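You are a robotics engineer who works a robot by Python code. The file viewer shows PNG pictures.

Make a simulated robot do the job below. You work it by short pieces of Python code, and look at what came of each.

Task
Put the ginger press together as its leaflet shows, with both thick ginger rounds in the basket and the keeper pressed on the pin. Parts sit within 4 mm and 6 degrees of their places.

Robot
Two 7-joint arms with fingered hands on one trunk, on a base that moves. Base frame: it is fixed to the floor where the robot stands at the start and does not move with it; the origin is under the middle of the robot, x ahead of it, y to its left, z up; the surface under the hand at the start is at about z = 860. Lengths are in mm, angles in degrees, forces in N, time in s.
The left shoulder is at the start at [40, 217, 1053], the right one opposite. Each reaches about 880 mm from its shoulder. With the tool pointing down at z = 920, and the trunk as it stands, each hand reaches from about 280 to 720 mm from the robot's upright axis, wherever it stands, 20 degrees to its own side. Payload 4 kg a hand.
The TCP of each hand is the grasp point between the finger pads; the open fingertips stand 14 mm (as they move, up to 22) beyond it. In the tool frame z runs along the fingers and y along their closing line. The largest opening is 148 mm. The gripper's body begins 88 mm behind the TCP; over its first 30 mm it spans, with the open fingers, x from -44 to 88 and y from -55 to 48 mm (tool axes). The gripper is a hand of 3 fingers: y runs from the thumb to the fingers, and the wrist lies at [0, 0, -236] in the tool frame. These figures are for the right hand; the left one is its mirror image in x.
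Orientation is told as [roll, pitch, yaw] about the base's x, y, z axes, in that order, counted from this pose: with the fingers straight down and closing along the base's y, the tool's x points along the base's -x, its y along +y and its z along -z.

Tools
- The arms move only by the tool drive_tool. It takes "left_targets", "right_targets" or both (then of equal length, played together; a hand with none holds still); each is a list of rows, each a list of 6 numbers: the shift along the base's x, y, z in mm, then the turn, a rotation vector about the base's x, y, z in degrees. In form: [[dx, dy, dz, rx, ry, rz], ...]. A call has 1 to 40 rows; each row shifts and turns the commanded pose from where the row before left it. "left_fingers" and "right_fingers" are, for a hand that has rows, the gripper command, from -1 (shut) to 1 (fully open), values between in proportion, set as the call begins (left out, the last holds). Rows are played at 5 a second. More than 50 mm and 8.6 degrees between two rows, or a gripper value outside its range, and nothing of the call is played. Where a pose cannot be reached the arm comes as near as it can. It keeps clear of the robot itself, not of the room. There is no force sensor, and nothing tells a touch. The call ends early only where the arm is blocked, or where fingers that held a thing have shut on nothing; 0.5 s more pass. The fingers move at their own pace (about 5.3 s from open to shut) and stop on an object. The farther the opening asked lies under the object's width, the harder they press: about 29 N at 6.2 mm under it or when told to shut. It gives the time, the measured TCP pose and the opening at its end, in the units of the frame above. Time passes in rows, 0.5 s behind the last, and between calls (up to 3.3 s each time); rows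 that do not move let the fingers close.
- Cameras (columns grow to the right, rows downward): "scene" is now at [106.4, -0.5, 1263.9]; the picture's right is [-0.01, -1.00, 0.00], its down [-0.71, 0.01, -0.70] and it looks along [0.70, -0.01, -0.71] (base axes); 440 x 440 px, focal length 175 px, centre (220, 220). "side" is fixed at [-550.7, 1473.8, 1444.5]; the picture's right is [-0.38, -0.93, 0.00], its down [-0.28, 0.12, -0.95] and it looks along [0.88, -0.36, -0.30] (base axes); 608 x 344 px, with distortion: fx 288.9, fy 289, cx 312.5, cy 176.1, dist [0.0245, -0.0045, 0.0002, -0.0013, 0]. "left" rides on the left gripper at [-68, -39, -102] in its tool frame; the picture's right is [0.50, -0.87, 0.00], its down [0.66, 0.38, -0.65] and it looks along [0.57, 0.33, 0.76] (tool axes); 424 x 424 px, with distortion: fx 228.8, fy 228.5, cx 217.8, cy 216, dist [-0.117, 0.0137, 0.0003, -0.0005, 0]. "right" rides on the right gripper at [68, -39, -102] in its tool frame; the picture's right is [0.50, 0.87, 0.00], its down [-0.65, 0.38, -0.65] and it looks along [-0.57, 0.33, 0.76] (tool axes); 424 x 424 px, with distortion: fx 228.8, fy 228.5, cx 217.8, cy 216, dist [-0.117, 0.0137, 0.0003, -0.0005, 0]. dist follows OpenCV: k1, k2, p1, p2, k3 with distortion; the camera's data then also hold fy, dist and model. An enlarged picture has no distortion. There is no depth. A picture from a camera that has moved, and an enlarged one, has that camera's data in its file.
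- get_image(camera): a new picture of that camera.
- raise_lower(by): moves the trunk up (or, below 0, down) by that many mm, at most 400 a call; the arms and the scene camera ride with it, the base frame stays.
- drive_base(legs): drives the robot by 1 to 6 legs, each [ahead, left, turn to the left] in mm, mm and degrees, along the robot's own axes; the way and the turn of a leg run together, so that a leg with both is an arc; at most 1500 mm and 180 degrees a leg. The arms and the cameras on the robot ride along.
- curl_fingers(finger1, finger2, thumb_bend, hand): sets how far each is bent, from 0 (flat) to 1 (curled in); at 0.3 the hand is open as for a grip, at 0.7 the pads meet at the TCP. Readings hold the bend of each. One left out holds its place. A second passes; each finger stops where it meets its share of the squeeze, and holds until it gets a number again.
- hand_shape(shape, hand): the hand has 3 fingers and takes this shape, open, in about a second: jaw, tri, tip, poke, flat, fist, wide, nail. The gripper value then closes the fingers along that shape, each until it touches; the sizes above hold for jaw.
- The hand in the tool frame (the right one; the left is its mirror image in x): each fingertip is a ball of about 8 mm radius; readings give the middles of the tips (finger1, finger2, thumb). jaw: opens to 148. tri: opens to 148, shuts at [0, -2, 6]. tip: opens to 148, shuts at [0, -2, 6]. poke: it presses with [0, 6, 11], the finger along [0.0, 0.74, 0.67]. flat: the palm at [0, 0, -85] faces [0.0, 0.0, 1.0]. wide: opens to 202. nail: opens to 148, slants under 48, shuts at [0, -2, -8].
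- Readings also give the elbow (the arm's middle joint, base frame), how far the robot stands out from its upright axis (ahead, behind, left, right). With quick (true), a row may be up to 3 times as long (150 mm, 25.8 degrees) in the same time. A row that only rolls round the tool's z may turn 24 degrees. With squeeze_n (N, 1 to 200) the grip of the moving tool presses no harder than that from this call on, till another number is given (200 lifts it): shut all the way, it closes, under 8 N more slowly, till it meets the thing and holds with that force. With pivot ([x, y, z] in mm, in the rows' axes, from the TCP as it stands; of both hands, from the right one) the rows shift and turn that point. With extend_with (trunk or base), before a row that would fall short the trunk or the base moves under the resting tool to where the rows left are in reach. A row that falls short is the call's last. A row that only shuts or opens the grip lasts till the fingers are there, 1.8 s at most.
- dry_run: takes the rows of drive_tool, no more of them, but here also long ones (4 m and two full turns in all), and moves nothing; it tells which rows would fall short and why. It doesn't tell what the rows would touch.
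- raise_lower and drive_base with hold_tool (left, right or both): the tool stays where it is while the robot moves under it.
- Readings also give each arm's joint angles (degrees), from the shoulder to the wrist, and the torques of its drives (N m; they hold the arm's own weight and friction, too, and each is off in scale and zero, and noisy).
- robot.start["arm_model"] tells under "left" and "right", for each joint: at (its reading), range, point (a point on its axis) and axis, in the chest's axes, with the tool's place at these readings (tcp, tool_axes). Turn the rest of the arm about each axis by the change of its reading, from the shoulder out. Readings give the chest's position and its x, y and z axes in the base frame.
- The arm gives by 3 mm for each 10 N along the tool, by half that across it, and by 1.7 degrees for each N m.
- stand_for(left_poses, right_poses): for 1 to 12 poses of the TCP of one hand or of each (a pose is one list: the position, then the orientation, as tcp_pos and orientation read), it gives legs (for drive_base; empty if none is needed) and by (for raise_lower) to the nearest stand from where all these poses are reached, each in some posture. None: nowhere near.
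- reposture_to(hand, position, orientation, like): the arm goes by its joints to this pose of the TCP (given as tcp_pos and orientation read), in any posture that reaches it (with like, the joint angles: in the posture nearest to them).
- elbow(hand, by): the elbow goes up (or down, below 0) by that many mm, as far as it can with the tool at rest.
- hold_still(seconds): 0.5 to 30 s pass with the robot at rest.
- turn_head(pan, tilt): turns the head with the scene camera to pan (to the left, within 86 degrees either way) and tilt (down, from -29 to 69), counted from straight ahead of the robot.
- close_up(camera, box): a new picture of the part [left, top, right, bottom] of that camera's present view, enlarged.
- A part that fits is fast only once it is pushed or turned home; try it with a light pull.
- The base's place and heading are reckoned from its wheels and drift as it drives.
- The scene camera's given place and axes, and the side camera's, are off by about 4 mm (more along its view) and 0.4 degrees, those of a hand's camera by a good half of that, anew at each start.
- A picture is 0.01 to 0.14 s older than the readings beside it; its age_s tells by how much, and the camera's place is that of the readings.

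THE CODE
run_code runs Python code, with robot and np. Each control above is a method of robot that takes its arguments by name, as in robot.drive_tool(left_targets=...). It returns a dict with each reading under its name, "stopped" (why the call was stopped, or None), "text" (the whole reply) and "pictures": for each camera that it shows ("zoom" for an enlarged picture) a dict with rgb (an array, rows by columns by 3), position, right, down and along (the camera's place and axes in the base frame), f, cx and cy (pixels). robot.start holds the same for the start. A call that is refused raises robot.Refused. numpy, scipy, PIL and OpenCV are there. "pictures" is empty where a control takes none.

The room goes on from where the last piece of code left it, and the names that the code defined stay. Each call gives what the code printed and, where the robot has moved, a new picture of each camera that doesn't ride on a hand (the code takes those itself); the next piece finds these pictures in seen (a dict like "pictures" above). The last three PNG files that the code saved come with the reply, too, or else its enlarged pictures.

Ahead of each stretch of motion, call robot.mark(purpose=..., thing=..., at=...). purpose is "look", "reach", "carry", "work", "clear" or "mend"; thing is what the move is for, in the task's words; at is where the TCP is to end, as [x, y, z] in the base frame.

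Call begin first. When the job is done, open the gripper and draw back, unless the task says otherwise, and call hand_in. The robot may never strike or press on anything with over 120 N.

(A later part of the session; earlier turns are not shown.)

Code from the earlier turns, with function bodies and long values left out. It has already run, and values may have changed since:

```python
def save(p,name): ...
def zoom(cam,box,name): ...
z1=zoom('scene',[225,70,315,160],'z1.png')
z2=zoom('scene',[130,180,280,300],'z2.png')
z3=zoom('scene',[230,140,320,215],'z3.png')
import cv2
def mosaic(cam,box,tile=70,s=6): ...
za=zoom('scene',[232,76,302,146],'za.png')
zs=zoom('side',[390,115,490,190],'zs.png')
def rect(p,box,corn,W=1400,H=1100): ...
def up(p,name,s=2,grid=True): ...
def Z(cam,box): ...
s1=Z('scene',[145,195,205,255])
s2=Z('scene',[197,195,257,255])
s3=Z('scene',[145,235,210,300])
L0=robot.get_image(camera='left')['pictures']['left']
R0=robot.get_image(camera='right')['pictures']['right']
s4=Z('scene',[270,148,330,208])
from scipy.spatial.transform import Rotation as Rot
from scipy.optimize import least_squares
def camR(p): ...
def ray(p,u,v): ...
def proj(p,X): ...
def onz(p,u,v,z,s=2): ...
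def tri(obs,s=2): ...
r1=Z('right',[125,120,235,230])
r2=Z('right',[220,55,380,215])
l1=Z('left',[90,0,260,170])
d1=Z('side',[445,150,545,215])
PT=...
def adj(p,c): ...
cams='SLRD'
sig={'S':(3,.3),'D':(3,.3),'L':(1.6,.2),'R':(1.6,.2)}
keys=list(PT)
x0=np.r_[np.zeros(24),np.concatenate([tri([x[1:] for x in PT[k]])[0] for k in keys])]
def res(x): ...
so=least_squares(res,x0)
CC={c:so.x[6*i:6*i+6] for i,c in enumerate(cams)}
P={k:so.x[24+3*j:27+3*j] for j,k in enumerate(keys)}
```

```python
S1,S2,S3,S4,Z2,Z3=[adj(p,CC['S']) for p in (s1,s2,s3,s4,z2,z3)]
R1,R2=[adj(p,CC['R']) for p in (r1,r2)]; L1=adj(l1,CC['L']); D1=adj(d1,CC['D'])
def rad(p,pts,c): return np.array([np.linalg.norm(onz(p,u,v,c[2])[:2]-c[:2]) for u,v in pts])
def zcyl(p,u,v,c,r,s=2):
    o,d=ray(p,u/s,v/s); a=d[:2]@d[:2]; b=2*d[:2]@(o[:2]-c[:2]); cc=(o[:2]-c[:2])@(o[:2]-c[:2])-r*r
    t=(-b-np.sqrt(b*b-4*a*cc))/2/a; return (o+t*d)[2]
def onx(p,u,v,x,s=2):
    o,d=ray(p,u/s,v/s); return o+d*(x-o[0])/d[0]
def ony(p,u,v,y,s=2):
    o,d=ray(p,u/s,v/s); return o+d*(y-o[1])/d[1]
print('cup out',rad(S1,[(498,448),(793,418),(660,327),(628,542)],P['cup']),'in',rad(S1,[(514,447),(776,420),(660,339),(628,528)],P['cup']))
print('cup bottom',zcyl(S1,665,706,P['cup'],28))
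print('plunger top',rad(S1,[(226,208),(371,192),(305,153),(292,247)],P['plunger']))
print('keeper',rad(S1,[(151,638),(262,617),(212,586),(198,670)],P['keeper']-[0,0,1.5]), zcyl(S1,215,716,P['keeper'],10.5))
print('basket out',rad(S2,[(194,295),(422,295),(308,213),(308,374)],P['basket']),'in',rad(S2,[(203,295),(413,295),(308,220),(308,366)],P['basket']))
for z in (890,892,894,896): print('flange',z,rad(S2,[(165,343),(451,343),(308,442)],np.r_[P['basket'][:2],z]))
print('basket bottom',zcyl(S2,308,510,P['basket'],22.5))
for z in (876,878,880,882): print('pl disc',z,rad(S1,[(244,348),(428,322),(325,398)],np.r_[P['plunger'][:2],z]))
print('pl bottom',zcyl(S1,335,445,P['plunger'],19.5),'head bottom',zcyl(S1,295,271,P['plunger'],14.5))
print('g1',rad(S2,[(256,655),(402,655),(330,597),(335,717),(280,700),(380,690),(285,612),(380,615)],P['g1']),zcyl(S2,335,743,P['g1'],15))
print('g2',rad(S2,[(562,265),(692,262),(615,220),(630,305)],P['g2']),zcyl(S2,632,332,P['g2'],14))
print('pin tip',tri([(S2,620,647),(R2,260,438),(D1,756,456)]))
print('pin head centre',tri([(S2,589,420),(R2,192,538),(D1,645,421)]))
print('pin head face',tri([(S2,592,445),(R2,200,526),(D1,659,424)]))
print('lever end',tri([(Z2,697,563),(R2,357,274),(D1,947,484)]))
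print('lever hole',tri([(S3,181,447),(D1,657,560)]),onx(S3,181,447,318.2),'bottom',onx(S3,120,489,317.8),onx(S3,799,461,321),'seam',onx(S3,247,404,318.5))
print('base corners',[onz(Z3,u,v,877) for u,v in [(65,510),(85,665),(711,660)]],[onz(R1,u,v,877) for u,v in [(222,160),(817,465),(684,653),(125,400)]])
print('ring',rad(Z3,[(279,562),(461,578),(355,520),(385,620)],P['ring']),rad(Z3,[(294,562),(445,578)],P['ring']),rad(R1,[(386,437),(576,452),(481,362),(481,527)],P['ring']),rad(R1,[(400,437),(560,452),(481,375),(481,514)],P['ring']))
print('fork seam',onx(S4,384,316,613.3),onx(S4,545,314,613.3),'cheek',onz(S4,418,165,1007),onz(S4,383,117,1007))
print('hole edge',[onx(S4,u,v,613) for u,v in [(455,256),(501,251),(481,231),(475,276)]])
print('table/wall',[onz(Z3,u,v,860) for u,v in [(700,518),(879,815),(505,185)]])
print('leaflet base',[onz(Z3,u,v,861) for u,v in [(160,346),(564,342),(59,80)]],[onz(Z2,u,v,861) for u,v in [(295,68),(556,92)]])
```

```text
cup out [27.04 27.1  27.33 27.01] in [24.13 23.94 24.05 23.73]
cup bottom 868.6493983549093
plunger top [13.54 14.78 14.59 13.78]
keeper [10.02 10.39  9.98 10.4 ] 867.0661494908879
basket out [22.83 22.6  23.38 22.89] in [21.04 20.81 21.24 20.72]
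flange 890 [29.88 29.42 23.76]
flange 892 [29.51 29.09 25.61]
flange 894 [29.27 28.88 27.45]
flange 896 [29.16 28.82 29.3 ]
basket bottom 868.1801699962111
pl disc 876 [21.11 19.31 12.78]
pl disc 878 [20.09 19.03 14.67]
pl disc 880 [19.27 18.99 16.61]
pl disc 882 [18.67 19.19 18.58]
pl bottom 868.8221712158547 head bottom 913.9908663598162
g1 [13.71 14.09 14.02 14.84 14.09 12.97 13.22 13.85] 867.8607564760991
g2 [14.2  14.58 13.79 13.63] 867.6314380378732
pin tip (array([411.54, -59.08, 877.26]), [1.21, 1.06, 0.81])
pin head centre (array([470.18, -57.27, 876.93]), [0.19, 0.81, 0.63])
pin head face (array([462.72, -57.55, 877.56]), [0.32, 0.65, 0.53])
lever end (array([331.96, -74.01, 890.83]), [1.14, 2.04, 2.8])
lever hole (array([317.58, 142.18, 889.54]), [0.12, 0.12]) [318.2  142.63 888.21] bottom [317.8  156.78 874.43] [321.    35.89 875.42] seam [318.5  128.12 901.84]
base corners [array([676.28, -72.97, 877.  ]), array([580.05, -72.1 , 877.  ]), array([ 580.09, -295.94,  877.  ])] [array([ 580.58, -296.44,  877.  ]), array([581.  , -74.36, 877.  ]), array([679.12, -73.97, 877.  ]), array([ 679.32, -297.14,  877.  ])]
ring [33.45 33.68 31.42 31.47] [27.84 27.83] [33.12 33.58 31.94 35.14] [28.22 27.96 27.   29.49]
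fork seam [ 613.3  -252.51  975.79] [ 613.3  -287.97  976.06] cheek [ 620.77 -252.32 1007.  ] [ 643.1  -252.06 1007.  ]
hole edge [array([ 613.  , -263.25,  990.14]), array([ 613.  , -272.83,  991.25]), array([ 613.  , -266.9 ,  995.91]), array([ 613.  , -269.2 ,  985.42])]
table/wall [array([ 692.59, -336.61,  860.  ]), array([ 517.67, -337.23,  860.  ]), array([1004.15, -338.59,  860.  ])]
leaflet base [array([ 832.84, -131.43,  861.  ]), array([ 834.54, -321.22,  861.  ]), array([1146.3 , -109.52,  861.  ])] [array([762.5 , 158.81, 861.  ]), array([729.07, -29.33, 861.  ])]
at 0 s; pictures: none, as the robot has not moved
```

```python
h1=Z('scene',[50,20,230,210]); up(h1,'a.png',grid=False)
d2=Z('side',[380,20,608,344]); up(d2,'b.png',grid=False)
r3=Z('right',[128,172,160,204]); up(r3,'c.png',grid=False)
S0=adj(robot.start['pictures']['scene'],CC['S'])
print('table corners',onz(S0,99,301,860,1),onz(S0,366,295,860,1))
print('ginger leaflet top', tri([(adj(za,CC['S']),407,139),(adj(zs,CC['D']),467,82)],1), tri([(adj(za,CC['S']),239,23),(adj(zs,CC['D']),261,47)],1))
print('tofu top',tri([(adj(z1,CC['S']),28,65),(adj(zs,CC['D']),395,104)],1))
```

```text
table corners [255.08 265.93 860.  ] [ 259.23 -334.48  860.  ]
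ginger leaflet top (array([ 854.91, -286.4 , 1121.88]), [0.23, 0.23]) (array([1258.2 , -276.73, 1123.4 ]), [2.9, 2.9])
tofu top (array([ 759.7 ,  -38.3 , 1149.27]), [27.29, 27.29])
at 0 s; pictures: a.png, b.png, c.png
```

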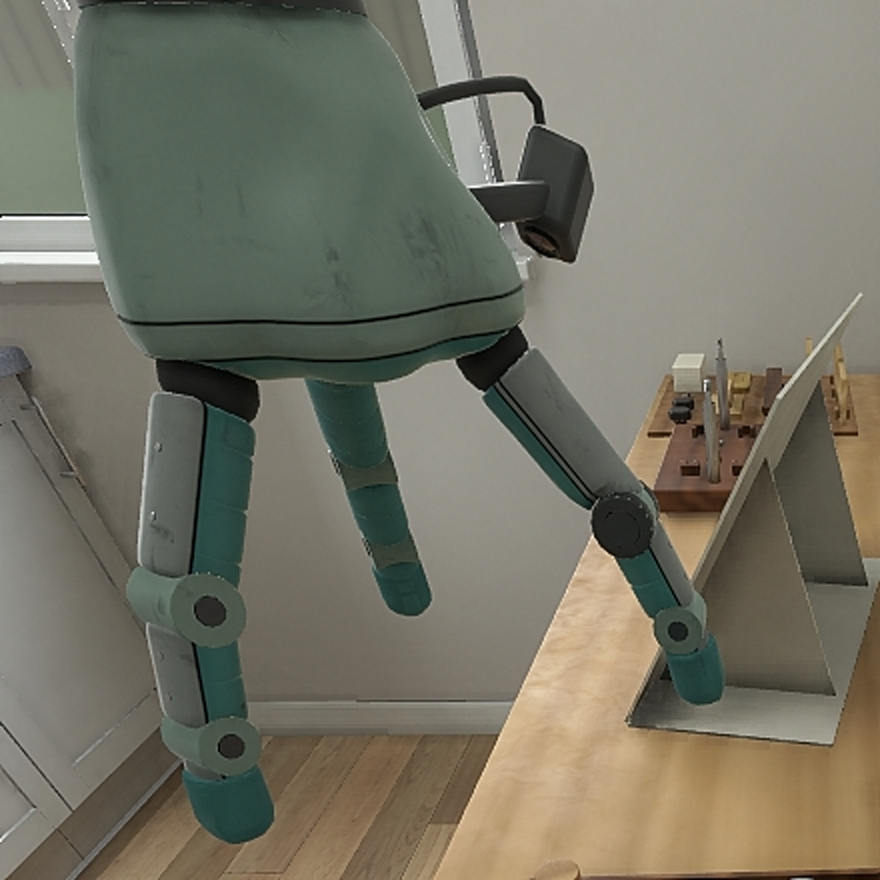

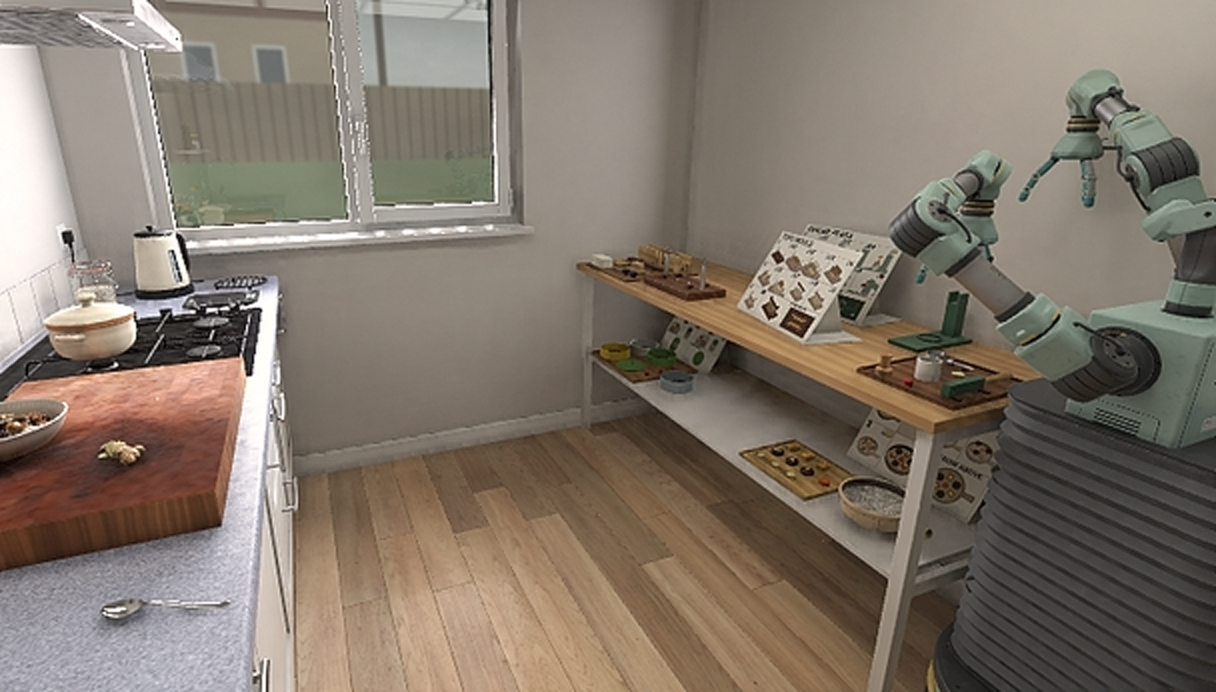

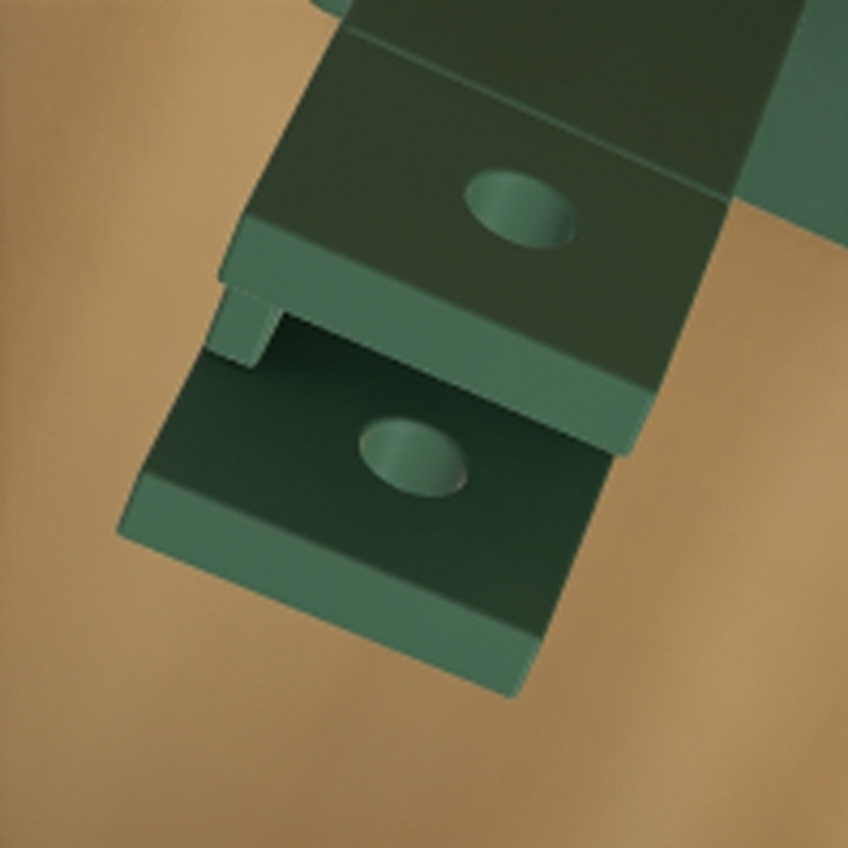

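```python
R3=adj(r3,CC['R'])
print('skirting',onz(R1,105,0,90),onz(R1,0,290,90))
print('stop',onx(R3,252,368,643.1),onx(R3,207,347,643.1),'far cheek in',onx(R3,145,472,643.1),onx(R3,540,638,643.1),'holes',onx(R3,413,457,643.1),onx(R3,521,209,613.8))
print('hole w',onx(R3,361,437,643.1),onx(R3,466,478,643.1))
R0m=np.diag([-1.,1,-1])
def RM(rpy): return Rot.from_euler('xyz',rpy,degrees=True).as_matrix()@R0m
def RPY(R): return Rot.from_matrix(R@R0m.T).as_euler('xyz',degrees=True)
def rv(v): return Rot.from_rotvec(np.radians(v)).as_matrix()
last=robot.start
CMD={h:[np.array(last[h+'_tcp_pos'],float),RM(last[h+'_orientation'])] for h in ('left','right')}
def dense(h,wps,blend=25):
    ps=[CMD[h][0]]+[np.array(w[0],float) for w in wps]
    Rs=[CMD[h][1]]
    for w in wps: Rs.append(Rs[-1] if w[1] is None else (RM(w[1]) if np.ndim(w[1])==1 else w[1]))
    return ps,Rs
def plan(h,wps,step=35,rstep=8,smooth=True):
    # wps: (pos, ori[, step]) ; returns rows and final pose
    ps,Rs=dense(h,wps); Pp=[ps[0]];RR=[Rs[0]]
    for i,w in enumerate(wps):
        st=w[2] if len(w)>2 else step
        d=ps[i+1]-ps[i]; r=Rot.from_matrix(Rs[i+1]@Rs[i].T).as_rotvec(degrees=True)
        n=max(1,int(np.ceil(max(np.linalg.norm(d)/st,np.linalg.norm(r)/rstep)-1e-6)))
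        for k in range(1,n+1): Pp.append(ps[i]+d*k/n); RR.append(rv(r*k/n)@Rs[i])
    Pp=np.array(Pp)
    if smooth and len(Pp)>3: Pp[1:-1]=0.2*Pp[:-2]+0.6*Pp[1:-1]+0.2*Pp[2:]
    rows=[[float(x) for x in np.r_[Pp[i+1]-Pp[i],Rot.from_matrix(RR[i+1]@RR[i].T).as_rotvec(degrees=True)]] for i in range(len(Pp)-1)]
    return rows,[Pp[-1],RR[-1]]
def show(r,hs=('right',)):
    print('t',r['time_s'],'stopped',r['stopped'])
    for h in hs:
        print(h,'tcp',r[h+'_tcp_pos'],r[h+'_orientation'],'cmd',CMD[h][0],RPY(CMD[h][1]),'w',r[h+'_gripper_width'],'bend',r[h+'_bend'])
        print('  tips',r[h+'_fingertips'],'\n  q',r[h+'_joint angles'],'tq',r[h+'_joint torques'],'elbow',r[h+'_elbow'])
    print('  chest',r['chest position'])
def go(h,wps,w=None,sq=None,pad=0,**kw):
    global last
    rows,fin=plan(h,wps,**kw); rows+= [[0.]*6]*pad
    for i in range(0,len(rows),40):
        a={h+'_targets':rows[i:i+40]}
        if w is not None and i==0: a[h+'_fingers']=float(np.clip(w/74-1,-1,1))
        if sq is not None: a['squeeze_n']=sq
        last=robot.drive_tool(**a)
        if last['stopped']: print(last['text']); break
    CMD[h]=fin; show(last,(h,)); return last
def dry(h,wps):
    ps,Rs=dense(h,wps)
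    rows=[[float(x) for x in np.r_[ps[i+1]-ps[i],Rot.from_matrix(Rs[i+1]@Rs[i].T).as_rotvec(degrees=True)]] for i in range(len(wps))]
    r=robot.dry_run(**{h+'_targets':rows}); print(r['text']); return r
AM=robot.start['arm_model']
def fk(h,q,rd=None):
    rd=rd or last; m=AM[h]; R=np.eye(3); t=np.zeros(3); pts=[]
    for i in range(7):
        p=np.array(m['point'][i]); a=np.array(m['axis'][i]); a=a/np.linalg.norm(a)
        pts.append(R@p+t); Ri=rv(a*(q[i]-m['at'][i])); t=R@(p-Ri@p)+t; R=R@Ri
    C=np.array(rd['chest axes']).T; c=np.array(rd['chest position'])
    return C@(R@m['tcp']+t)+c, C@R@np.array(m['tool_axes']).T, np.array(pts)@C.T+c
r=dry('right',[([433,79,990],[0,0,-60]),([433,79,916],None),([433,79,990],None),([631,-183,990],None),([631,-183,925],None)])
print(r.keys())
for x in (670,680,690,700,720):
    print(x,robot.stand_for(right_poses=[[x,-268,1001,0,0,90]])['text'])
```

```text
skirting [ 897.11 -456.35   90.  ] [1167.96 -463.45   90.  ]
stop [ 643.1  -283.85  986.6 ] [ 643.1  -287.99  986.37] far cheek in [ 643.1  -287.91 1006.06] [ 643.1  -252.51 1006.04] holes [ 643.1  -268.36  989.27] [ 613.8  -268.34  988.48]
hole w [ 643.1  -273.07  989.58] [ 643.1  -263.5   989.04]
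right hand would fall short: row 1, 2, 3, 4, 5 (row 1: the arm would meet the robot's body; short by 412.0 mm and 56.0 degrees; another posture of the arm reaches the last pose; with extend_with the robot looks for a place from which the rows are in reach)
right fingertips at the last pose, as now bent (base frame): [[629.0, -102.0, 919.0], [700.0, -225.0, 919.0], [558.0, -225.0, 919.0]]
dict_keys(['stopped', 'text', 'right hand would fall short', 'right fingertips at the last pose, as now bent (base frame)', 'pictures'])
670 legs: [[0.0, 0.0, 60.0]]
by: 100.0
680 legs: [[0.0, 0.0, 60.0]]
by: 100.0
690 legs: [[0.0, 0.0, 60.0]]
by: 200.0
700 legs: [[0.0, 0.0, 60.0]]
by: 200.0
720 legs: [[600.0, 450.0, 0.0]]
by: 100.0
at 0 s; pictures: scene, side
```

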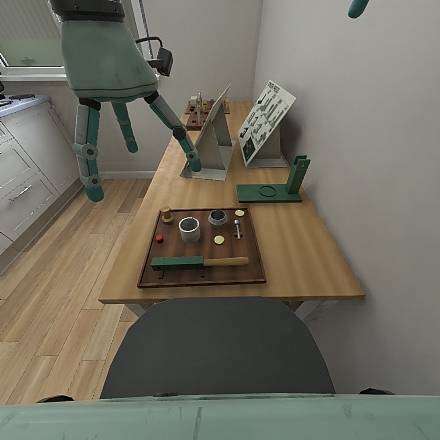

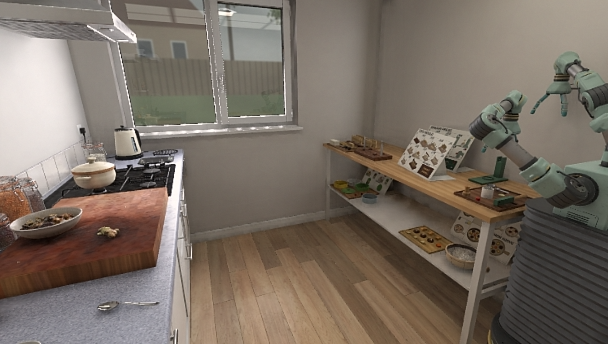

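```python
LL0=adj(L0,CC['L']); RR0=adj(R0,CC['R'])
for z in (900,920,940):
    print(z)
    A=np.array([onz(S0,u,v,z,1) for u,v in [(100,395),(106,370),(117,345),(133,322),(155,303),(178,297),(261,296),(284,302),(303,320),(320,345),(335,390)]])
    print(A[:,:2].T.round(), np.hypot(A[:,0]-3,A[:,1]-1).round())
    A=np.array([onz(LL0,u,v,z,2) for u,v in [(520,460),(507,415),(520,375),(580,325),(700,270)]])
    print(A[:,:2].T.round(), np.hypot(A[:,0]-3,A[:,1]-1).round())
def ik(h,p,R,q0,rd=None,elb=None):
    lo,hi=np.array(AM[h]['range']).T
    def f(q):
        a,b,pts=fk(h,q,rd); r=np.r_[a-p,3*Rot.from_matrix(b@R.T).as_rotvec(degrees=True),0.002*(q-q0)]
        if elb is not None: r=np.r_[r,0.01*(pts[3]-elb)]
        return r
    s=least_squares(f,np.clip(q0,lo+.1,hi-.1),bounds=(lo,hi)); return s.x,np.linalg.norm(s.fun[:6]),fk(h,s.x,rd)[2][3]
def sim(h,wps,q=None,rd=None,elb=None):
    q=np.array(last[h+'_joint angles'] if q is None else q,float); p,R,_=fk(h,q,rd)
    for w in wps:
        p1=np.array(w[0],float); R1_=R if w[1] is None else (RM(w[1]) if np.ndim(w[1])==1 else w[1])
        r=Rot.from_matrix(R1_@R.T).as_rotvec(degrees=True); n=int(max(np.linalg.norm(p1-p)/60,np.linalg.norm(r)/20))+1; em=0
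        for k in range(1,n+1):
            q,e,el=ik(h,p+(p1-p)*k/n,rv(r*k/n)@R,q,rd,elb); em=max(em,e)
        p,R=p1,R1_; print(p.round(),RPY(R).round(),'q',q.round(),'err %.1f'%em,'elbow',el.round())
    return q
W=[([433,79,990],[0,0,-60]),([433,79,916],None),([631,-183,990],None),([631,-183,925],None),([493,155,925],None),([631,-183,1010],None),([450,0,1010],[0,0,10]),([329,69,900],[0,0,90]),([450,-50,1060],[0,0,0]),([631,-194,1050],[0,0,-90]),([550,-100,1050],[0,0,0]),([480,-57,890],[0,0,90])]
sim('right',W); print(); sim('right',W,elb=np.array([300,-300,1250]))
```

```text
900
[[ 107.  135.  167.  202.  235.  246.  245.  233.  200.  162.  107.]
 [ 176.  180.  175.  160.  127.   83.  -85. -129. -156. -171. -171.]] [204. 222. 239. 254. 264. 257. 257. 264. 252. 234. 201.]
[[115. 175. 209. 230. 230.]
 [164. 151. 123.  62. -36.]] [198. 228. 240. 235. 230.]
920
[[ 107.  133.  164.  197.  228.  238.  238.  226.  195.  159.  107.]
 [ 167.  170.  166.  151.  120.   79.  -81. -122. -147. -162. -161.]] [196. 213. 230. 245. 255. 248. 249. 255. 243. 225. 193.]
[[134. 190. 223. 242. 243.]
 [158. 147. 121.  63. -30.]] [205. 237. 250. 247. 241.]
940
[[ 107.  132.  161.  192.  221.  231.  230.  219.  190.  156.  107.]
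 [ 157.  160.  156.  142.  113.   74.  -76. -115. -138. -152. -152.]] [188. 205. 221. 236. 245. 239. 240. 245. 233. 217. 185.]
[[154. 206. 237. 255. 255.]
 [153. 142. 118.  64. -23.]] [214. 247. 261. 259. 253.]
[433.  79. 990.] [  0.   0. -60.] q [ 107.  -23.  147.    2.  -46. -164.   74.] err 122.6 elbow [ 375.  -89. 1128.]
[433.  79. 916.] [  0.   0. -60.] q [  98.  -23.  147.    2.  -49. -164.   72.] err 124.5 elbow [ 383.  -89. 1076.]
[ 631. -183.  990.] [  0.   0. -60.] q [ 107.   -4.  147.    2.  -92. -141.   27.] err 97.8 elbow [ 398. -210. 1132.]
[ 631. -183.  925.] [  0.   0. -60.] q [ 101.   -4.  147.    2.  -97. -134.   22.] err 25.4 elbow [ 404. -209. 1094.]
[493. 155. 925.] [  0.   0. -60.] q [  99.  -23.  147.    2.  -65. -138.   50.] err 111.8 elbow [ 382.  -89. 1083.]
[ 631. -183. 1010.] [  0.   0. -60.] q [ 108.   -4.  147.    2.  -90. -142.   28.] err 81.2 elbow [ 395. -210. 1144.]
[ 450.    0. 1010.] [ 0.  0. 10.] q [ 116.  -23.  147.   19.  -57. -164.  -11.] err 109.2 elbow [ 360.  -89. 1179.]
[329.  69. 900.] [ 0.  0. 90.] q [  92.  -23.  147.    2.  -45. -164.  -77.] err 204.5 elbow [ 383.  -89. 1037.]
[ 450.  -50. 1060.] [0. 0. 0.] q [ 136.  -23.  147.   57.  -79. -142.  -45.] err 188.9 elbow [ 298.  -89. 1280.]
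[ 631. -194. 1050.] [  0.   0. -90.] q [ 123.  -10.  145.   31. -105. -120.   32.] err 61.7 elbow [ 359. -171. 1227.]
[ 550. -100. 1050.] [0. 0. 0.] q [ 133.  -23.  147.   54. -100. -117.  -61.] err 23.8 elbow [ 307.  -89. 1268.]
[480. -57. 890.] [ 0.  0. 90.] q [ 120.  -23.  147.   68.  -93. -109. -167.] err 97.1 elbow [ 350.  -89. 1201.]

[433.  79. 990.] [  0.   0. -60.] q [ 107.  -23.  147.    2.  -46. -164.   74.] err 122.6 elbow [ 375.  -89. 1128.]
[433.  79. 916.] [  0.   0. -60.] q [  98.  -23.  147.    2.  -49. -164.   72.] err 124.5 elbow [ 383.  -89. 1076.]
[ 631. -183.  990.] [  0.   0. -60.] q [ 105.   -4.   37.    2.   20. -144.   30.] err 97.8 elbow [ 387. -211. 1171.]
[ 631. -183.  925.] [  0.   0. -60.] q [  99.   -4.   30.    2.   22. -137.   25.] err 25.4 elbow [ 397. -208. 1135.]
[493. 155. 925.] [  0.   0. -60.] q [ 115.  -16. -112.   57.  156.  -97.   65.] err 44.6 elbow [ 356.  -87. 1187.]
[ 631. -183. 1010.] [  0.   0. -60.] q [ 117.   13. -121.   42.  164. -117.   33.] err 0.0 elbow [ 369. -271. 1204.]
[ 450.    0. 1010.] [ 0.  0. 10.] q [ 126.   11. -106.   90.  157. -100.    3.] err 0.0 elbow [ 339. -256. 1261.]
[329.  69. 900.] [ 0.  0. 90.] q [ 123.    0. -107.  112.  138.  -76.  -58.] err 0.0 elbow [ 352. -188. 1243.]
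[ 450.  -50. 1060.] [0. 0. 0.] q [ 128.   18. -101.   89.  163. -113.   15.] err 0.0 elbow [ 325. -298. 1267.]
[ 631. -194. 1050.] [  0.   0. -90.] q [ 116.   11. -110.   31.  164. -132.   68.] err 0.0 elbow [ 372. -257. 1203.]
[ 550. -100. 1050.] [0. 0. 0.] q [ 126.   14. -113.   67.  164. -114.   -7.] err 0.0 elbow [ 340. -281. 1253.]
[480. -57. 890.] [ 0.  0. 90.] q [ 125.   12. -129.   98.  145.  -71.  -97.] err 0.0 elbow [ 346. -271. 1246.]
at 0 s; pictures: none, as the robot has not moved
```

```python
rdH=dict(robot.start); rdH['chest position']=list(np.array(robot.start['chest position'])+[0,0,170])
rng=np.random.default_rng(0)
def allik(h,p,R,rd,elb,n=25):
    lo,hi=np.array(AM[h]['range']).T; out=[]
    for i in range(n):
        q,e,el=ik(h,np.array(p,float),R,rng.uniform(lo,hi),rd,np.array(elb))
        if e<0.5 and not any(np.abs(q-o).max()<25 for o in out): out.append(q); print(q.round(),el.round())
    return out
sols=allik('right',[433,79,1000],RM([0,0,-60]),rdH,[300,-380,1280])
def tilt(yaw,t): return RM([0,0,yaw])@rv([t,0,0])   # t>0: tool y goes down
W=[([433,79,916],None),([631,-183,990],None),([631,-183,925],None),([410,0,885],None),([493,155,925],None),([631,-183,1010],None),([329,69,900],[0,0,-90]),([450,-50,1060],[0,0,0]),([631,-194,1050],[0,0,90]),([631,-194,1004],[0,0,90]),([415,165,890],tilt(150,60)),([420,20,890],tilt(130,-30)),([420,20,890],tilt(130,5)),([683,-268,1000],tilt(90,5))]
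for q in sols:
    print('from',q.round()); sim('right',W,q=q,rd=rdH,elb=np.array([300,-380,1280]))
```

```text
[  98.    2.  -98.   93. -113.   99. -150.] [ 403. -197. 1269.]
[ 98.   2. -98.  93. 128. -99.  90.] [ 403. -197. 1270.]
from [  98.    2.  -98.   93. -113.   99. -150.]
[433.  79. 916.] [  0.   0. -60.] q [  92.    0. -106.   91. -114.   88. -145.] err 0.0 elbow [ 406. -188. 1228.]
[ 631. -183.  990.] [  0.   0. -60.] q [ 112.   21. -133.   80.  -90.   66. -172.] err 41.6 elbow [ 372. -326. 1333.]
[ 631. -183.  925.] [  0.   0. -60.] q [ 105.   19. -134.   77.  -90.   61. -172.] err 38.4 elbow [ 385. -316. 1293.]
[410.   0. 885.] [  0.   0. -60.] q [  93.   11. -113.  106. -117.   80. -138.] err 16.7 elbow [ 404. -258. 1227.]
[493. 155. 925.] [  0.   0. -60.] q [  90.  -14. -104.   60. -110.   93. -164.] err 0.1 elbow [ 387.  -97. 1216.]
[ 631. -183. 1010.] [  0.   0. -60.] q [ 114.   21. -132.   81.  -90.   67. -172.] err 43.9 elbow [ 367. -328. 1344.]
[329.  69. 900.] [  0.   0. -90.] q [  91.   -0. -108.  112. -121.   87.  -92.] err 18.0 elbow [ 405. -186. 1219.]
[ 450.  -50. 1060.] [0. 0. 0.] q [ 141.    3. -145.  125.  -90.   30. -172.] err 59.6 elbow [ 288. -216. 1492.]
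[ 631. -194. 1050.] [ 0.  0. 90.] q [  96.   -1. -147.    2. -164. -130. -131.] err 150.7 elbow [ 406. -194. 1238.]
[ 631. -194. 1004.] [ 0.  0. 90.] q [  92.    0. -147.    2. -164. -125. -134.] err 35.6 elbow [ 406. -201. 1212.]
[415. 165. 890.] [-60.   0. 150.] q [ 124.  -23. -147.   94. -164.  -14. -172.] err 190.7 elbow [ 327.  -59. 1386.]
[420.  20. 890.] [ 30.   0. 130.] q [  88.  -23. -147.   32. -164. -128. -131.] err 154.0 elbow [ 369.  -59. 1183.]
[420.  20. 890.] [ -5.   0. 130.] q [ 101.   -7. -147.   62. -164.  -81. -172.] err 121.5 elbow [ 398. -154. 1269.]
[ 683. -268. 1000.] [-5.  0. 90.] q [  92.   10. -147.    2. -164. -112. -153.] err 117.1 elbow [ 403. -262. 1209.]
from [ 98.   2. -98.  93. 128. -99.  90.]
[433.  79. 916.] [  0.   0. -60.] q [  92.    0. -106.   91.  118.  -88.   86.] err 0.0 elbow [ 406. -188. 1228.]
[ 631. -183.  990.] [  0.   0. -60.] q [  98.   21. -109.   59.  134.  -97.   35.] err 0.0 elbow [ 390. -319. 1263.]
[ 631. -183.  925.] [  0.   0. -60.] q [  95.   19. -117.   57.  133.  -85.   29.] err 0.0 elbow [ 394. -309. 1239.]
[410.   0. 885.] [  0.   0. -60.] q [  93.   11. -113.  106.  109.  -80.   88.] err 0.0 elbow [ 404. -258. 1227.]
[493. 155. 925.] [  0.   0. -60.] q [  90.  -14. -104.   60.  125.  -93.   71.] err 0.1 elbow [ 387.  -97. 1216.]
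[ 631. -183. 1010.] [  0.   0. -60.] q [  99.   21. -106.   58.  135. -101.   37.] err 0.0 elbow [ 389. -320. 1269.]
[329.  69. 900.] [  0.   0. -90.] q [  91.   -0. -108.  112.  109.  -87.  138.] err 0.0 elbow [ 405. -186. 1220.]
[ 450.  -50. 1060.] [0. 0. 0.] q [ 102.   21.  -93.  104.  136. -108.   27.] err 0.0 elbow [ 384. -321. 1294.]
[ 631. -194. 1050.] [ 0.  0. 90.] q [ 100.   22. -100.   57.  137. -109. -111.] err 0.0 elbow [ 385. -326. 1280.]
[ 631. -194. 1004.] [ 0.  0. 90.] q [  99.   22. -107.   59.  135.  -99. -115.] err 0.0 elbow [ 387. -327. 1268.]
[415. 165. 890.] [-60.   0. 150.] q [  81.    7. -126.  115.    7.  -58.  -61.] err 0.0 elbow [ 399. -236. 1151.]
[420.  20. 890.] [ 30.   0. 130.] q [  86.   -7. -111.   64.  151. -118. -111.] err 0.0 elbow [ 397. -142. 1187.]
[420.  20. 890.] [ -5.   0. 130.] q [  93.   10. -112.  107.  104.  -78.  -99.] err 0.0 elbow [ 405. -253. 1227.]
[ 683. -268. 1000.] [-5.  0. 90.] q [  98.   21. -112.   41.  136.  -94. -135.] err 0.0 elbow [ 389. -322. 1258.]
at 0 s; pictures: none, as the robot has not moved
```

```python
def sync(r,hs=('left','right')):
    global last
    last=r
    for h in hs: CMD[h]=[np.array(r[h+'_tcp_pos'],float),RM(r[h+'_orientation'])]
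robot.mark(purpose='clear',thing='left hand, to make room over the tray',at=[340,400,1127])
go('left',[([340,400,1127],[0,0,0])],w=50,step=45)
robot.mark(purpose='reach',thing='cup',at=[433,79,916])
r=robot.raise_lower(by=170,hold_tool='both'); sync(r); show(r,('left','right'))
try:
    r=robot.reposture_to(hand='right',position=[433,79,1000],orientation=[0,0,-60],like=[98,2,-98,93,128,-99,90]); sync(r,('right',)); show(r,('left','right'))
except robot.Refused as e: print(e)
def G(cam): return robot.get_image(camera=cam)['pictures'][cam]
c1=G('right'); up(c1,'a.png')
```

```text
t 2.8 stopped None
left tcp [337.2, 400.4, 1127.2] [-0.1, 0.0, -0.1] cmd [ 340.  400. 1127.] [0. 0. 0.] w 50.5 bend [0.57, 0.57, 0.57]
  tips [[-29.0, 15.6, 6.4], [29.0, 15.7, 5.9], [0.4, -33.2, 6.0]] 
  q [160.7, 61.0, -124.3, 99.3, -118.0, 152.3, -117.6] tq [8.84, -14.77, 5.65, -2.71, 0.15, 0.24, 0.11] elbow [124.3, 522.8, 1234.1]
  chest [3.5, 2.1, 1051.9]
t 3.2 stopped None
left tcp [337.2, 400.6, 1127.2] [-0.1, 0.0, -0.1] cmd [ 337.2  400.6 1127.2] [-0.1  0.  -0.1] w 50.5 bend [0.57, 0.57, 0.57]
  tips [[-29.0, 15.6, 6.4], [29.0, 15.7, 5.9], [0.4, -33.2, 6.0]] 
  q [160.7, 61.0, -124.3, 99.3, -118.0, 152.3, -117.6] tq [8.5, -13.88, 5.94, -2.39, 0.18, 0.18, 0.15] elbow [124.3, 522.8, 1234.1]
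right tcp [390.4, -227.2, 1298.5] [0.0, 0.1, 0.0] cmd [ 390.4 -227.2 1298.5] [0.  0.1 0. ] w 148.0 bend [0.3, 0.3, 0.3]
  tips [[71.9, 41.1, 5.3], [-71.5, 40.7, 6.3], [0.2, -81.9, 5.5]] 
  q [160.9, -17.2, 133.2, 57.3, -76.8, -163.7, -44.9] tq [11.42, 2.68, -2.86, -3.55, -0.05, 0.04, -0.16] elbow [178.6, -132.8, 1382.7]
  chest [3.5, 2.2, 1051.9]
it found no way there; nothing moved
at 3 s; pictures: scene, side, a.png
```

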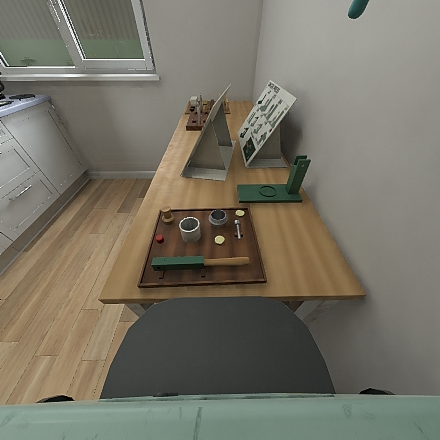

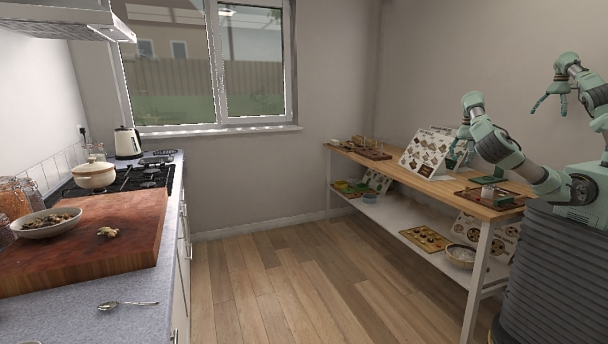

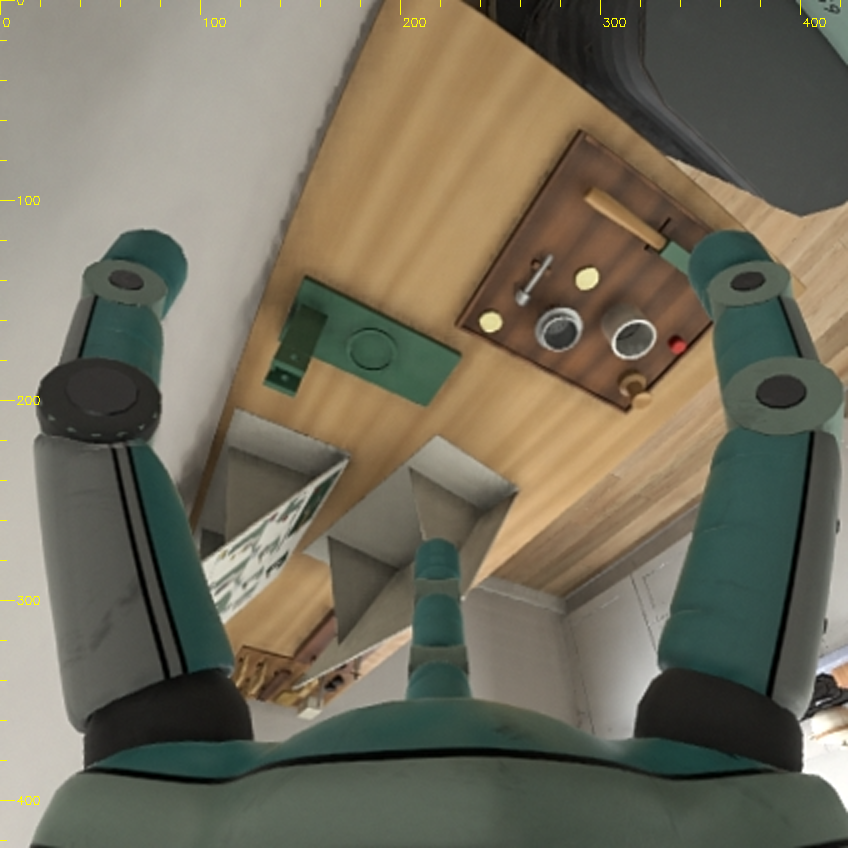

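```python
print(r['text'])
q0=np.array(last['right_joint angles'])
def dev(q0,q1,rd):
    a=fk('right',q0,rd)[0]; b=fk('right',q1,rd)[0]; u=(b-a)/np.linalg.norm(b-a); out=[]
    for s in np.linspace(0,1,21):
        p,R,pts=fk('right',q0+(q1-q0)*s,rd); t=np.clip((p-a)@u,0,np.linalg.norm(b-a)); out.append(np.r_[np.linalg.norm(p-a-t*u),p,pts[3],pts[5]])
    return np.array(out)
print(dev(q0,np.array([98,2,-98,93,128,-99,90]),rdH).round())
```

```text
time_s: 3.2
left_tcp_pos: [337.2, 400.6, 1127.2]
left_orientation: [-0.1, 0.0, -0.1]
left_gripper_width: 50.5
left_shape: jaw
left_bend: [0.57, 0.57, 0.57]
left_fingertips: [[-29.0, 15.6, 6.4], [29.0, 15.7, 5.9], [0.4, -33.2, 6.0]]
left_joint angles: [160.7, 61.0, -124.3, 99.3, -118.0, 152.3, -117.6]
left_joint torques: [8.5, -13.88, 5.94, -2.39, 0.18, 0.18, 0.15]
left_elbow: [124.3, 522.8, 1234.1]
right_tcp_pos: [390.4, -227.2, 1298.5]
right_orientation: [0.0, 0.1, 0.0]
right_gripper_width: 148.0
right_shape: jaw
right_bend: [0.3, 0.3, 0.3]
right_fingertips: [[71.9, 41.1, 5.3], [-71.5, 40.7, 6.3], [0.2, -81.9, 5.5]]
right_joint angles: [160.9, -17.2, 133.2, 57.3, -76.8, -163.7, -44.9]
right_joint torques: [11.42, 2.68, -2.86, -3.55, -0.05, 0.04, -0.16]
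right_elbow: [178.6, -132.8, 1382.7]
right hand out of reach, approached as far as the arm can: row 1
trunk travel left (down, up): [-224.0, 282.0]
robot x, y, heading: [2.4, 2.7, 0.1]
stands out: [473.0, 276.0, 602.0, 318.0]
chest position: [3.5, 2.2, 1051.9]
chest axes: [[1.0, 0.0, -0.003], [0.0, 1.0, -0.0016], [0.003, 0.0016, 1.0]]
head pan, tilt: [-0.8, 45.4]
[[   0.  387. -229. 1470.  176. -129. 1551.  387. -229. 1705.]
 [  26.  408. -245. 1470.  190. -139. 1548.  380. -274. 1702.]
 [  56.  429. -265. 1479.  204. -147. 1543.  365. -311. 1701.]
 [  90.  449. -289. 1497.  217. -155. 1538.  346. -340. 1702.]
 [ 127.  464. -315. 1523.  229. -161. 1531.  322. -358. 1706.]
 [ 165.  473. -338. 1558.  241. -166. 1525.  298. -365. 1713.]
 [ 202.  476. -355. 1599.  253. -170. 1517.  274. -361. 1720.]
 [ 235.  474. -360. 1644.  265. -173. 1508.  254. -345. 1728.]
 [ 263.  469. -348. 1690.  278. -175. 1499.  239. -319. 1735.]
 [ 285.  464. -316. 1730.  290. -176. 1488.  230. -284. 1738.]
 [ 302.  463. -266. 1759.  302. -177. 1475.  229. -242. 1737.]
 [ 313.  468. -199. 1770.  315. -177. 1461.  236. -194. 1729.]
 [ 322.  480. -121. 1758.  328. -177. 1446.  250. -144. 1712.]
 [ 333.  499.  -40. 1719.  340. -177. 1429.  271.  -93. 1686.]
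 [ 348.  519.   36. 1653.  353. -178. 1410.  297.  -44. 1649.]
 [ 353.  536.   98. 1561.  364. -179. 1390.  326.   -0. 1601.]
 [ 330.  546.  139. 1449.  375. -181. 1368.  355.   36. 1542.]
 [ 278.  542.  157. 1327.  384. -184. 1344.  383.   64. 1474.]
 [ 201.  522.  150. 1205.  392. -188. 1320.  406.   80. 1398.]
 [ 106.  485.  120. 1093.  399. -193. 1295.  424.   84. 1317.]
 [   0.  434.   74.  998.  403. -199. 1269.  433.   76. 1234.]]
at 3 s; pictures: none, as the robot has not moved
```

```python
qH=np.array([98,2,-98,93,128,-99,90])
for tgt in ([600,-110,1250],[590,-120,1290],[560,-130,1330]):
    q=sim('right',[(tgt,[0,0,-50])],q=q0,rd=rdH)
    d=dev(q,qH,rdH); print(d[:,0].max()); print(d[::4].round())
dry('right',[([600,-110,1080],[0,0,-50])]);dry('right',[([590,-120,1120],[0,0,-50])]);
```

```text
[ 600. -110. 1250.] [  0.   0. -50.] q [ 128.  -21.  140.   38.  -94. -123.   -2.] err 0.0 elbow [ 329. -105. 1419.]
410.5709890052526
[[   0.  600. -110. 1250.  329. -105. 1419.  600. -110. 1486.]
 [ 168.  664. -245. 1326.  345. -143. 1412.  561. -270. 1536.]
 [ 349.  674. -302. 1531.  356. -164. 1400.  460. -287. 1628.]
 [ 408.  625. -103. 1657.  370. -170. 1375.  393. -144. 1652.]
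 [ 306.  578.  154. 1407.  389. -177. 1329.  404.   34. 1511.]
 [   0.  434.   74.  998.  403. -199. 1269.  433.   76. 1234.]]
[ 590. -120. 1290.] [  0.   0. -50.] q [ 129.  -19.  135.   32.  -82. -136.    6.] err 0.0 elbow [ 329. -119. 1426.]
346.3755756488102
[[   0.  590. -120. 1290.  329. -119. 1426.  590. -120. 1526.]
 [ 141.  652. -233. 1346.  344. -153. 1417.  558. -264. 1560.]
 [ 294.  671. -280. 1523.  355. -170. 1404.  465. -277. 1637.]
 [ 344.  635.  -97. 1630.  370. -174. 1376.  404. -138. 1651.]
 [ 277.  586.  144. 1392.  389. -179. 1329.  412.   34. 1508.]
 [   0.  434.   74.  998.  403. -199. 1269.  433.   76. 1234.]]
[ 560. -130. 1330.] [  0.   0. -50.] q [ 134.  -20.  133.   37.  -78. -141.    6.] err 0.0 elbow [ 305. -112. 1453.]
336.1987425339013
[[   0.  560. -130. 1330.  305. -112. 1453.  560. -130. 1566.]
 [ 142.  626. -238. 1394.  326. -147. 1441.  518. -272. 1601.]
 [ 291.  638. -277. 1569.  343. -164. 1422.  424. -274. 1666.]
 [ 333.  606.  -86. 1657.  363. -170. 1389.  374. -130. 1665.]
 [ 276.  575.  148. 1399.  386. -177. 1336.  400.   38. 1513.]
 [   0.  434.   74.  998.  403. -199. 1269.  433.   76. 1234.]]
right hand would fall short: row 1 (row 1: the arm would meet the robot's body; short by 254.0 mm and 39.0 degrees; another posture of the arm reaches the last pose; with extend_with the robot looks for a place from which the rows are in reach)
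right fingertips at the last pose, as now bent (base frame): [[584.0, -31.0, 1074.0], [676.0, -139.0, 1074.0], [536.0, -164.0, 1074.0]]
right hand would fall short: row 1 (row 1: the arm would meet the robot's body; short by 176.0 mm and 30.0 degrees; the last pose is in reach with the trunk moved by 100.0 mm; with extend_with the robot looks for a place from which the rows are in reach)
right fingertips at the last pose, as now bent (base frame): [[574.0, -41.0, 1114.0], [666.0, -149.0, 1114.0], [526.0, -174.0, 1114.0]]
at 3 s; pictures: scene, side
```

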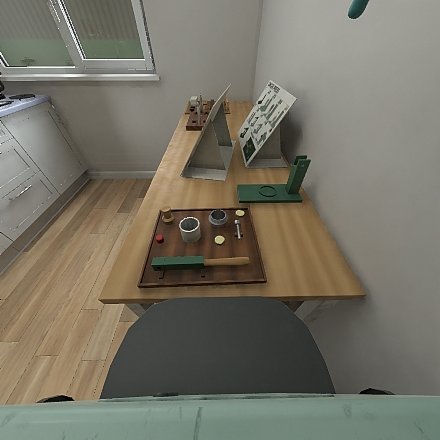

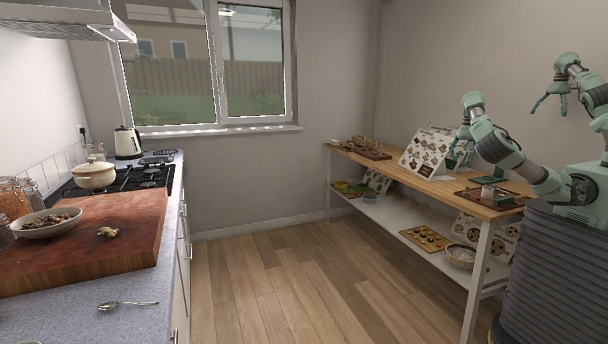

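```python
best=[]
for x in (480,520,560,590):
  for y in (-120,-50,20):
    for z in (1200,1260,1320):
      for ez in (1250,1400):
        q,e,el=ik('right',np.array([x,y,z],float),RM([0,0,-50]),np.array([110,0,-80,50,140,-125,60.]),rdH,np.array([330,-300,ez]))
        if e<0.5:
            d=dev(q0,q,rdH); best.append((d[:,0].max(),d[:,2].min(),d[:,8].min(),d[:,1].max(),x,y,z,*q))
best=np.array(sorted(best)); print(best[:20].round())
```

```text
[[ 229. -268. -302.  602.  590.  -50. 1260.  112.   -3.  -70.   31.  160. -164.   71.]
 [ 232. -339. -372.  627.  590. -120. 1200.  102.   13.  -66.   56.  159. -164.   79.]
 [ 233. -298. -335.  624.  590.  -50. 1200.  102.    3.  -65.   48.  153. -160.   77.]
 [ 234. -321. -362.  605.  560.  -50. 1200.  101.    7.  -65.   61.  162. -164.   90.]
 [ 239. -253. -292.  579.  560.   20. 1260.  112.   -8.  -68.   34.  162. -164.   80.]
 [ 239. -256. -288.  615.  590.   20. 1200.  106.   -9.  -68.   32.  143. -149.   63.]
 [ 241. -311. -343.  607.  590. -120. 1260.  113.    9.  -79.   43.  164. -158.   66.]
 [ 245. -366. -397.  606.  560. -120. 1200.  102.   17.  -68.   67.  164. -162.   86.]
 [ 248. -350. -388.  576.  520.  -50. 1200.  102.   12.  -68.   74.  164. -157.   94.]
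 [ 249. -280. -320.  600.  560.   20. 1200.  104.   -3.  -68.   50.  152. -154.   80.]
 [ 252. -303. -348.  575.  520.   20. 1200.  102.    1.  -67.   65.  160. -157.   95.]
 [ 255. -322. -368.  545.  480.   20. 1200.  102.    4.  -67.   77.  164. -155.  103.]
 [ 258. -273. -303.  598.  590.  -50. 1260.  116.   -2.  -90.   31.  164. -146.   54.]
 [ 260. -313. -341.  605.  590. -120. 1260.  117.    9.  -91.   43.  164. -146.   54.]
 [ 270. -375. -407.  543.  480.  -50. 1200.  104.   15.  -71.   85.  164. -149.   96.]
 [ 271. -259. -294.  571.  560.   20. 1260.  117.   -7.  -86.   34.  164. -146.   64.]
 [ 272. -398. -422.  576.  520. -120. 1200.  104.   22.  -72.   80.  164. -153.   86.]
 [ 297. -261. -289.  597.  590.   20. 1200.  115.   -9. -105.   32.  164. -127.   45.]
 [ 299. -423. -440.  544.  480. -120. 1200.  107.   26.  -75.   91.  164. -145.   88.]
 [ 307. -303. -328.  605.  590.  -50. 1200.  118.    4. -108.   48.  162. -120.   43.]]
at 3 s; pictures: none, as the robot has not moved
```

```python
robot.mark(purpose='reach',thing='cup',at=[433,79,916])
r=robot.raise_lower(by=170,hold_tool='left'); sync(r); show(r,('left','right'))
if r['chest position'][2]>1200:
  cands=[([500,40,1100],[0,0,-60],[100,0,-80,75,140,-120,85]),([560,20,1150],[0,0,-60],[102,-3,-75,55,142,-135,80]),([560,-50,1200],[0,0,-50],[101,7,-65,61,162,-160,90]),([590,-50,1200],[0,0,-50],[102,3,-65,48,153,-160,77]),([590,-50,1260],[0,0,-50],[112,-3,-70,31,160,-164,71])]
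  for p,o,l in cands:
    try:
        r=robot.reposture_to(hand='right',position=p,orientation=o,like=l); sync(r,('right',)); show(r); break
    except robot.Refused as e: print(p,e)
```

```text
t 6.3 stopped None
left tcp [338.3, 401.7, 1127.5] [-0.1, 0.0, 0.0] cmd [ 338.3  401.7 1127.5] [-0.1  0.   0. ] w 50.6 bend [0.57, 0.57, 0.57]
  tips [[-29.0, 15.6, 6.4], [29.4, 17.8, 6.5], [0.4, -33.2, 6.0]] 
  q [137.6, 77.1, -115.5, 121.7, -116.5, 128.7, -91.7] tq [8.38, -11.55, 6.26, -1.31, 0.13, 0.14, 0.17] elbow [125.0, 567.0, 1295.2]
right tcp [390.2, -226.5, 1466.2] [0.0, 0.1, 0.0] cmd [ 390.2 -226.5 1466.2] [0.  0.1 0. ] w 148.0 bend [0.3, 0.3, 0.3]
  tips [[71.9, 41.1, 5.3], [-71.5, 40.7, 6.3], [0.2, -81.9, 5.5]] 
  q [160.6, -17.9, 131.7, 58.3, -76.6, -163.0, -46.6] tq [11.57, 2.01, -3.03, -3.69, 0.03, -0.07, -0.09] elbow [175.8, -123.7, 1556.0]
  chest [3.3, 2.0, 1223.1]
t 13.1 stopped stopped (right hand): the arm was blocked; the commanded pose is now the measured one
right tcp [420.3, -238.4, 1638.9] [150.3, -39.6, 142.5] cmd [ 420.3 -238.4 1638.9] [150.3 -39.6 142.5] w 147.4 bend [0.3, 0.3, 0.29]
  tips [[71.9, 41.1, 5.3], [-71.5, 40.7, 6.3], [0.2, -81.9, 5.5]] 
  q [100.0, 14.4, -50.6, 102.7, -22.2, -125.7, -13.7] tq [17.49, 0.44, 3.65, -0.47, -0.09, 0.42, -0.2] elbow [389.1, -286.6, 1306.4]
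  chest [5.2, 2.2, 1222.4]
at 13 s; pictures: scene, side
```

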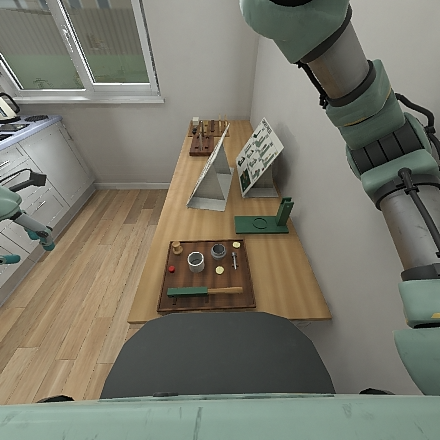

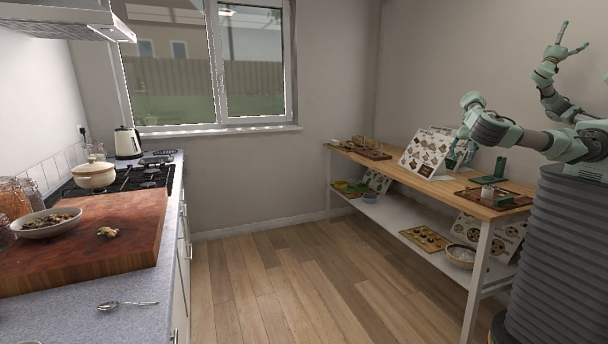

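```python
print(r['text'])
p,R,pts=fk('right',r['right_joint angles']); print(p,R,pts,sep='\n')
up(Z('side',[500,10,608,130]),'a.png',grid=False); up(G('right'),'b.png')
```

```text
time_s: 13.1
left_tcp_pos: [337.9, 399.8, 1128.2]
left_orientation: [-0.1, 0.0, -0.1]
left_gripper_width: 50.6
left_shape: jaw
left_bend: [0.57, 0.57, 0.57]
left_fingertips: [[-29.0, 15.6, 6.4], [29.4, 17.8, 6.5], [0.4, -33.2, 6.0]]
left_joint angles: [137.8, 77.0, -115.4, 121.8, -116.4, 128.9, -91.7]
left_joint torques: [9.22, -11.62, 6.17, -1.48, 0.05, 0.31, 0.1]
left_elbow: [120.2, 565.1, 1294.8]
right_tcp_pos: [420.3, -238.4, 1638.9]
right_orientation: [150.3, -39.6, 142.5]
right_gripper_width: 147.4
right_shape: jaw
right_bend: [0.3, 0.3, 0.29]
right_fingertips: [[71.9, 41.1, 5.3], [-71.5, 40.7, 6.3], [0.2, -81.9, 5.5]]
right_joint angles: [100.0, 14.4, -50.6, 102.7, -22.2, -125.7, -13.7]
right_joint torques: [17.49, 0.44, 3.65, -0.47, -0.09, 0.42, -0.2]
right_elbow: [389.1, -286.6, 1306.4]
trunk travel left (down, up): [-394.0, 111.0]
robot x, y, heading: [2.4, 2.6, 0.1]
stands out: [509.0, 276.0, 641.0, 353.0]
chest position: [5.2, 2.2, 1222.4]
chest axes: [[1.0, -0.0003, -0.0037], [0.0003, 1.0, -0.0017], [0.0037, 0.0017, 1.0]]
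head pan, tilt: [-0.8, 45.4]
stopped (right hand): the arm was blocked; the commanded pose is now the measured one
[ 415.65 -239.76 1639.6 ]
[[ 0.61  0.78  0.14]
 [-0.47  0.5  -0.73]
 [-0.64  0.39  0.67]]
[[  41.36 -144.81 1223.42]
 [  41.28 -214.91 1223.47]
 [ 145.81 -242.23 1241.89]
 [ 392.06 -283.31 1304.7 ]
 [ 408.79 -215.88 1367.71]
 [ 383.84  -67.51 1481.88]
 [ 391.28 -107.73 1518.65]]
at 13 s; pictures: a.png, b.png
```

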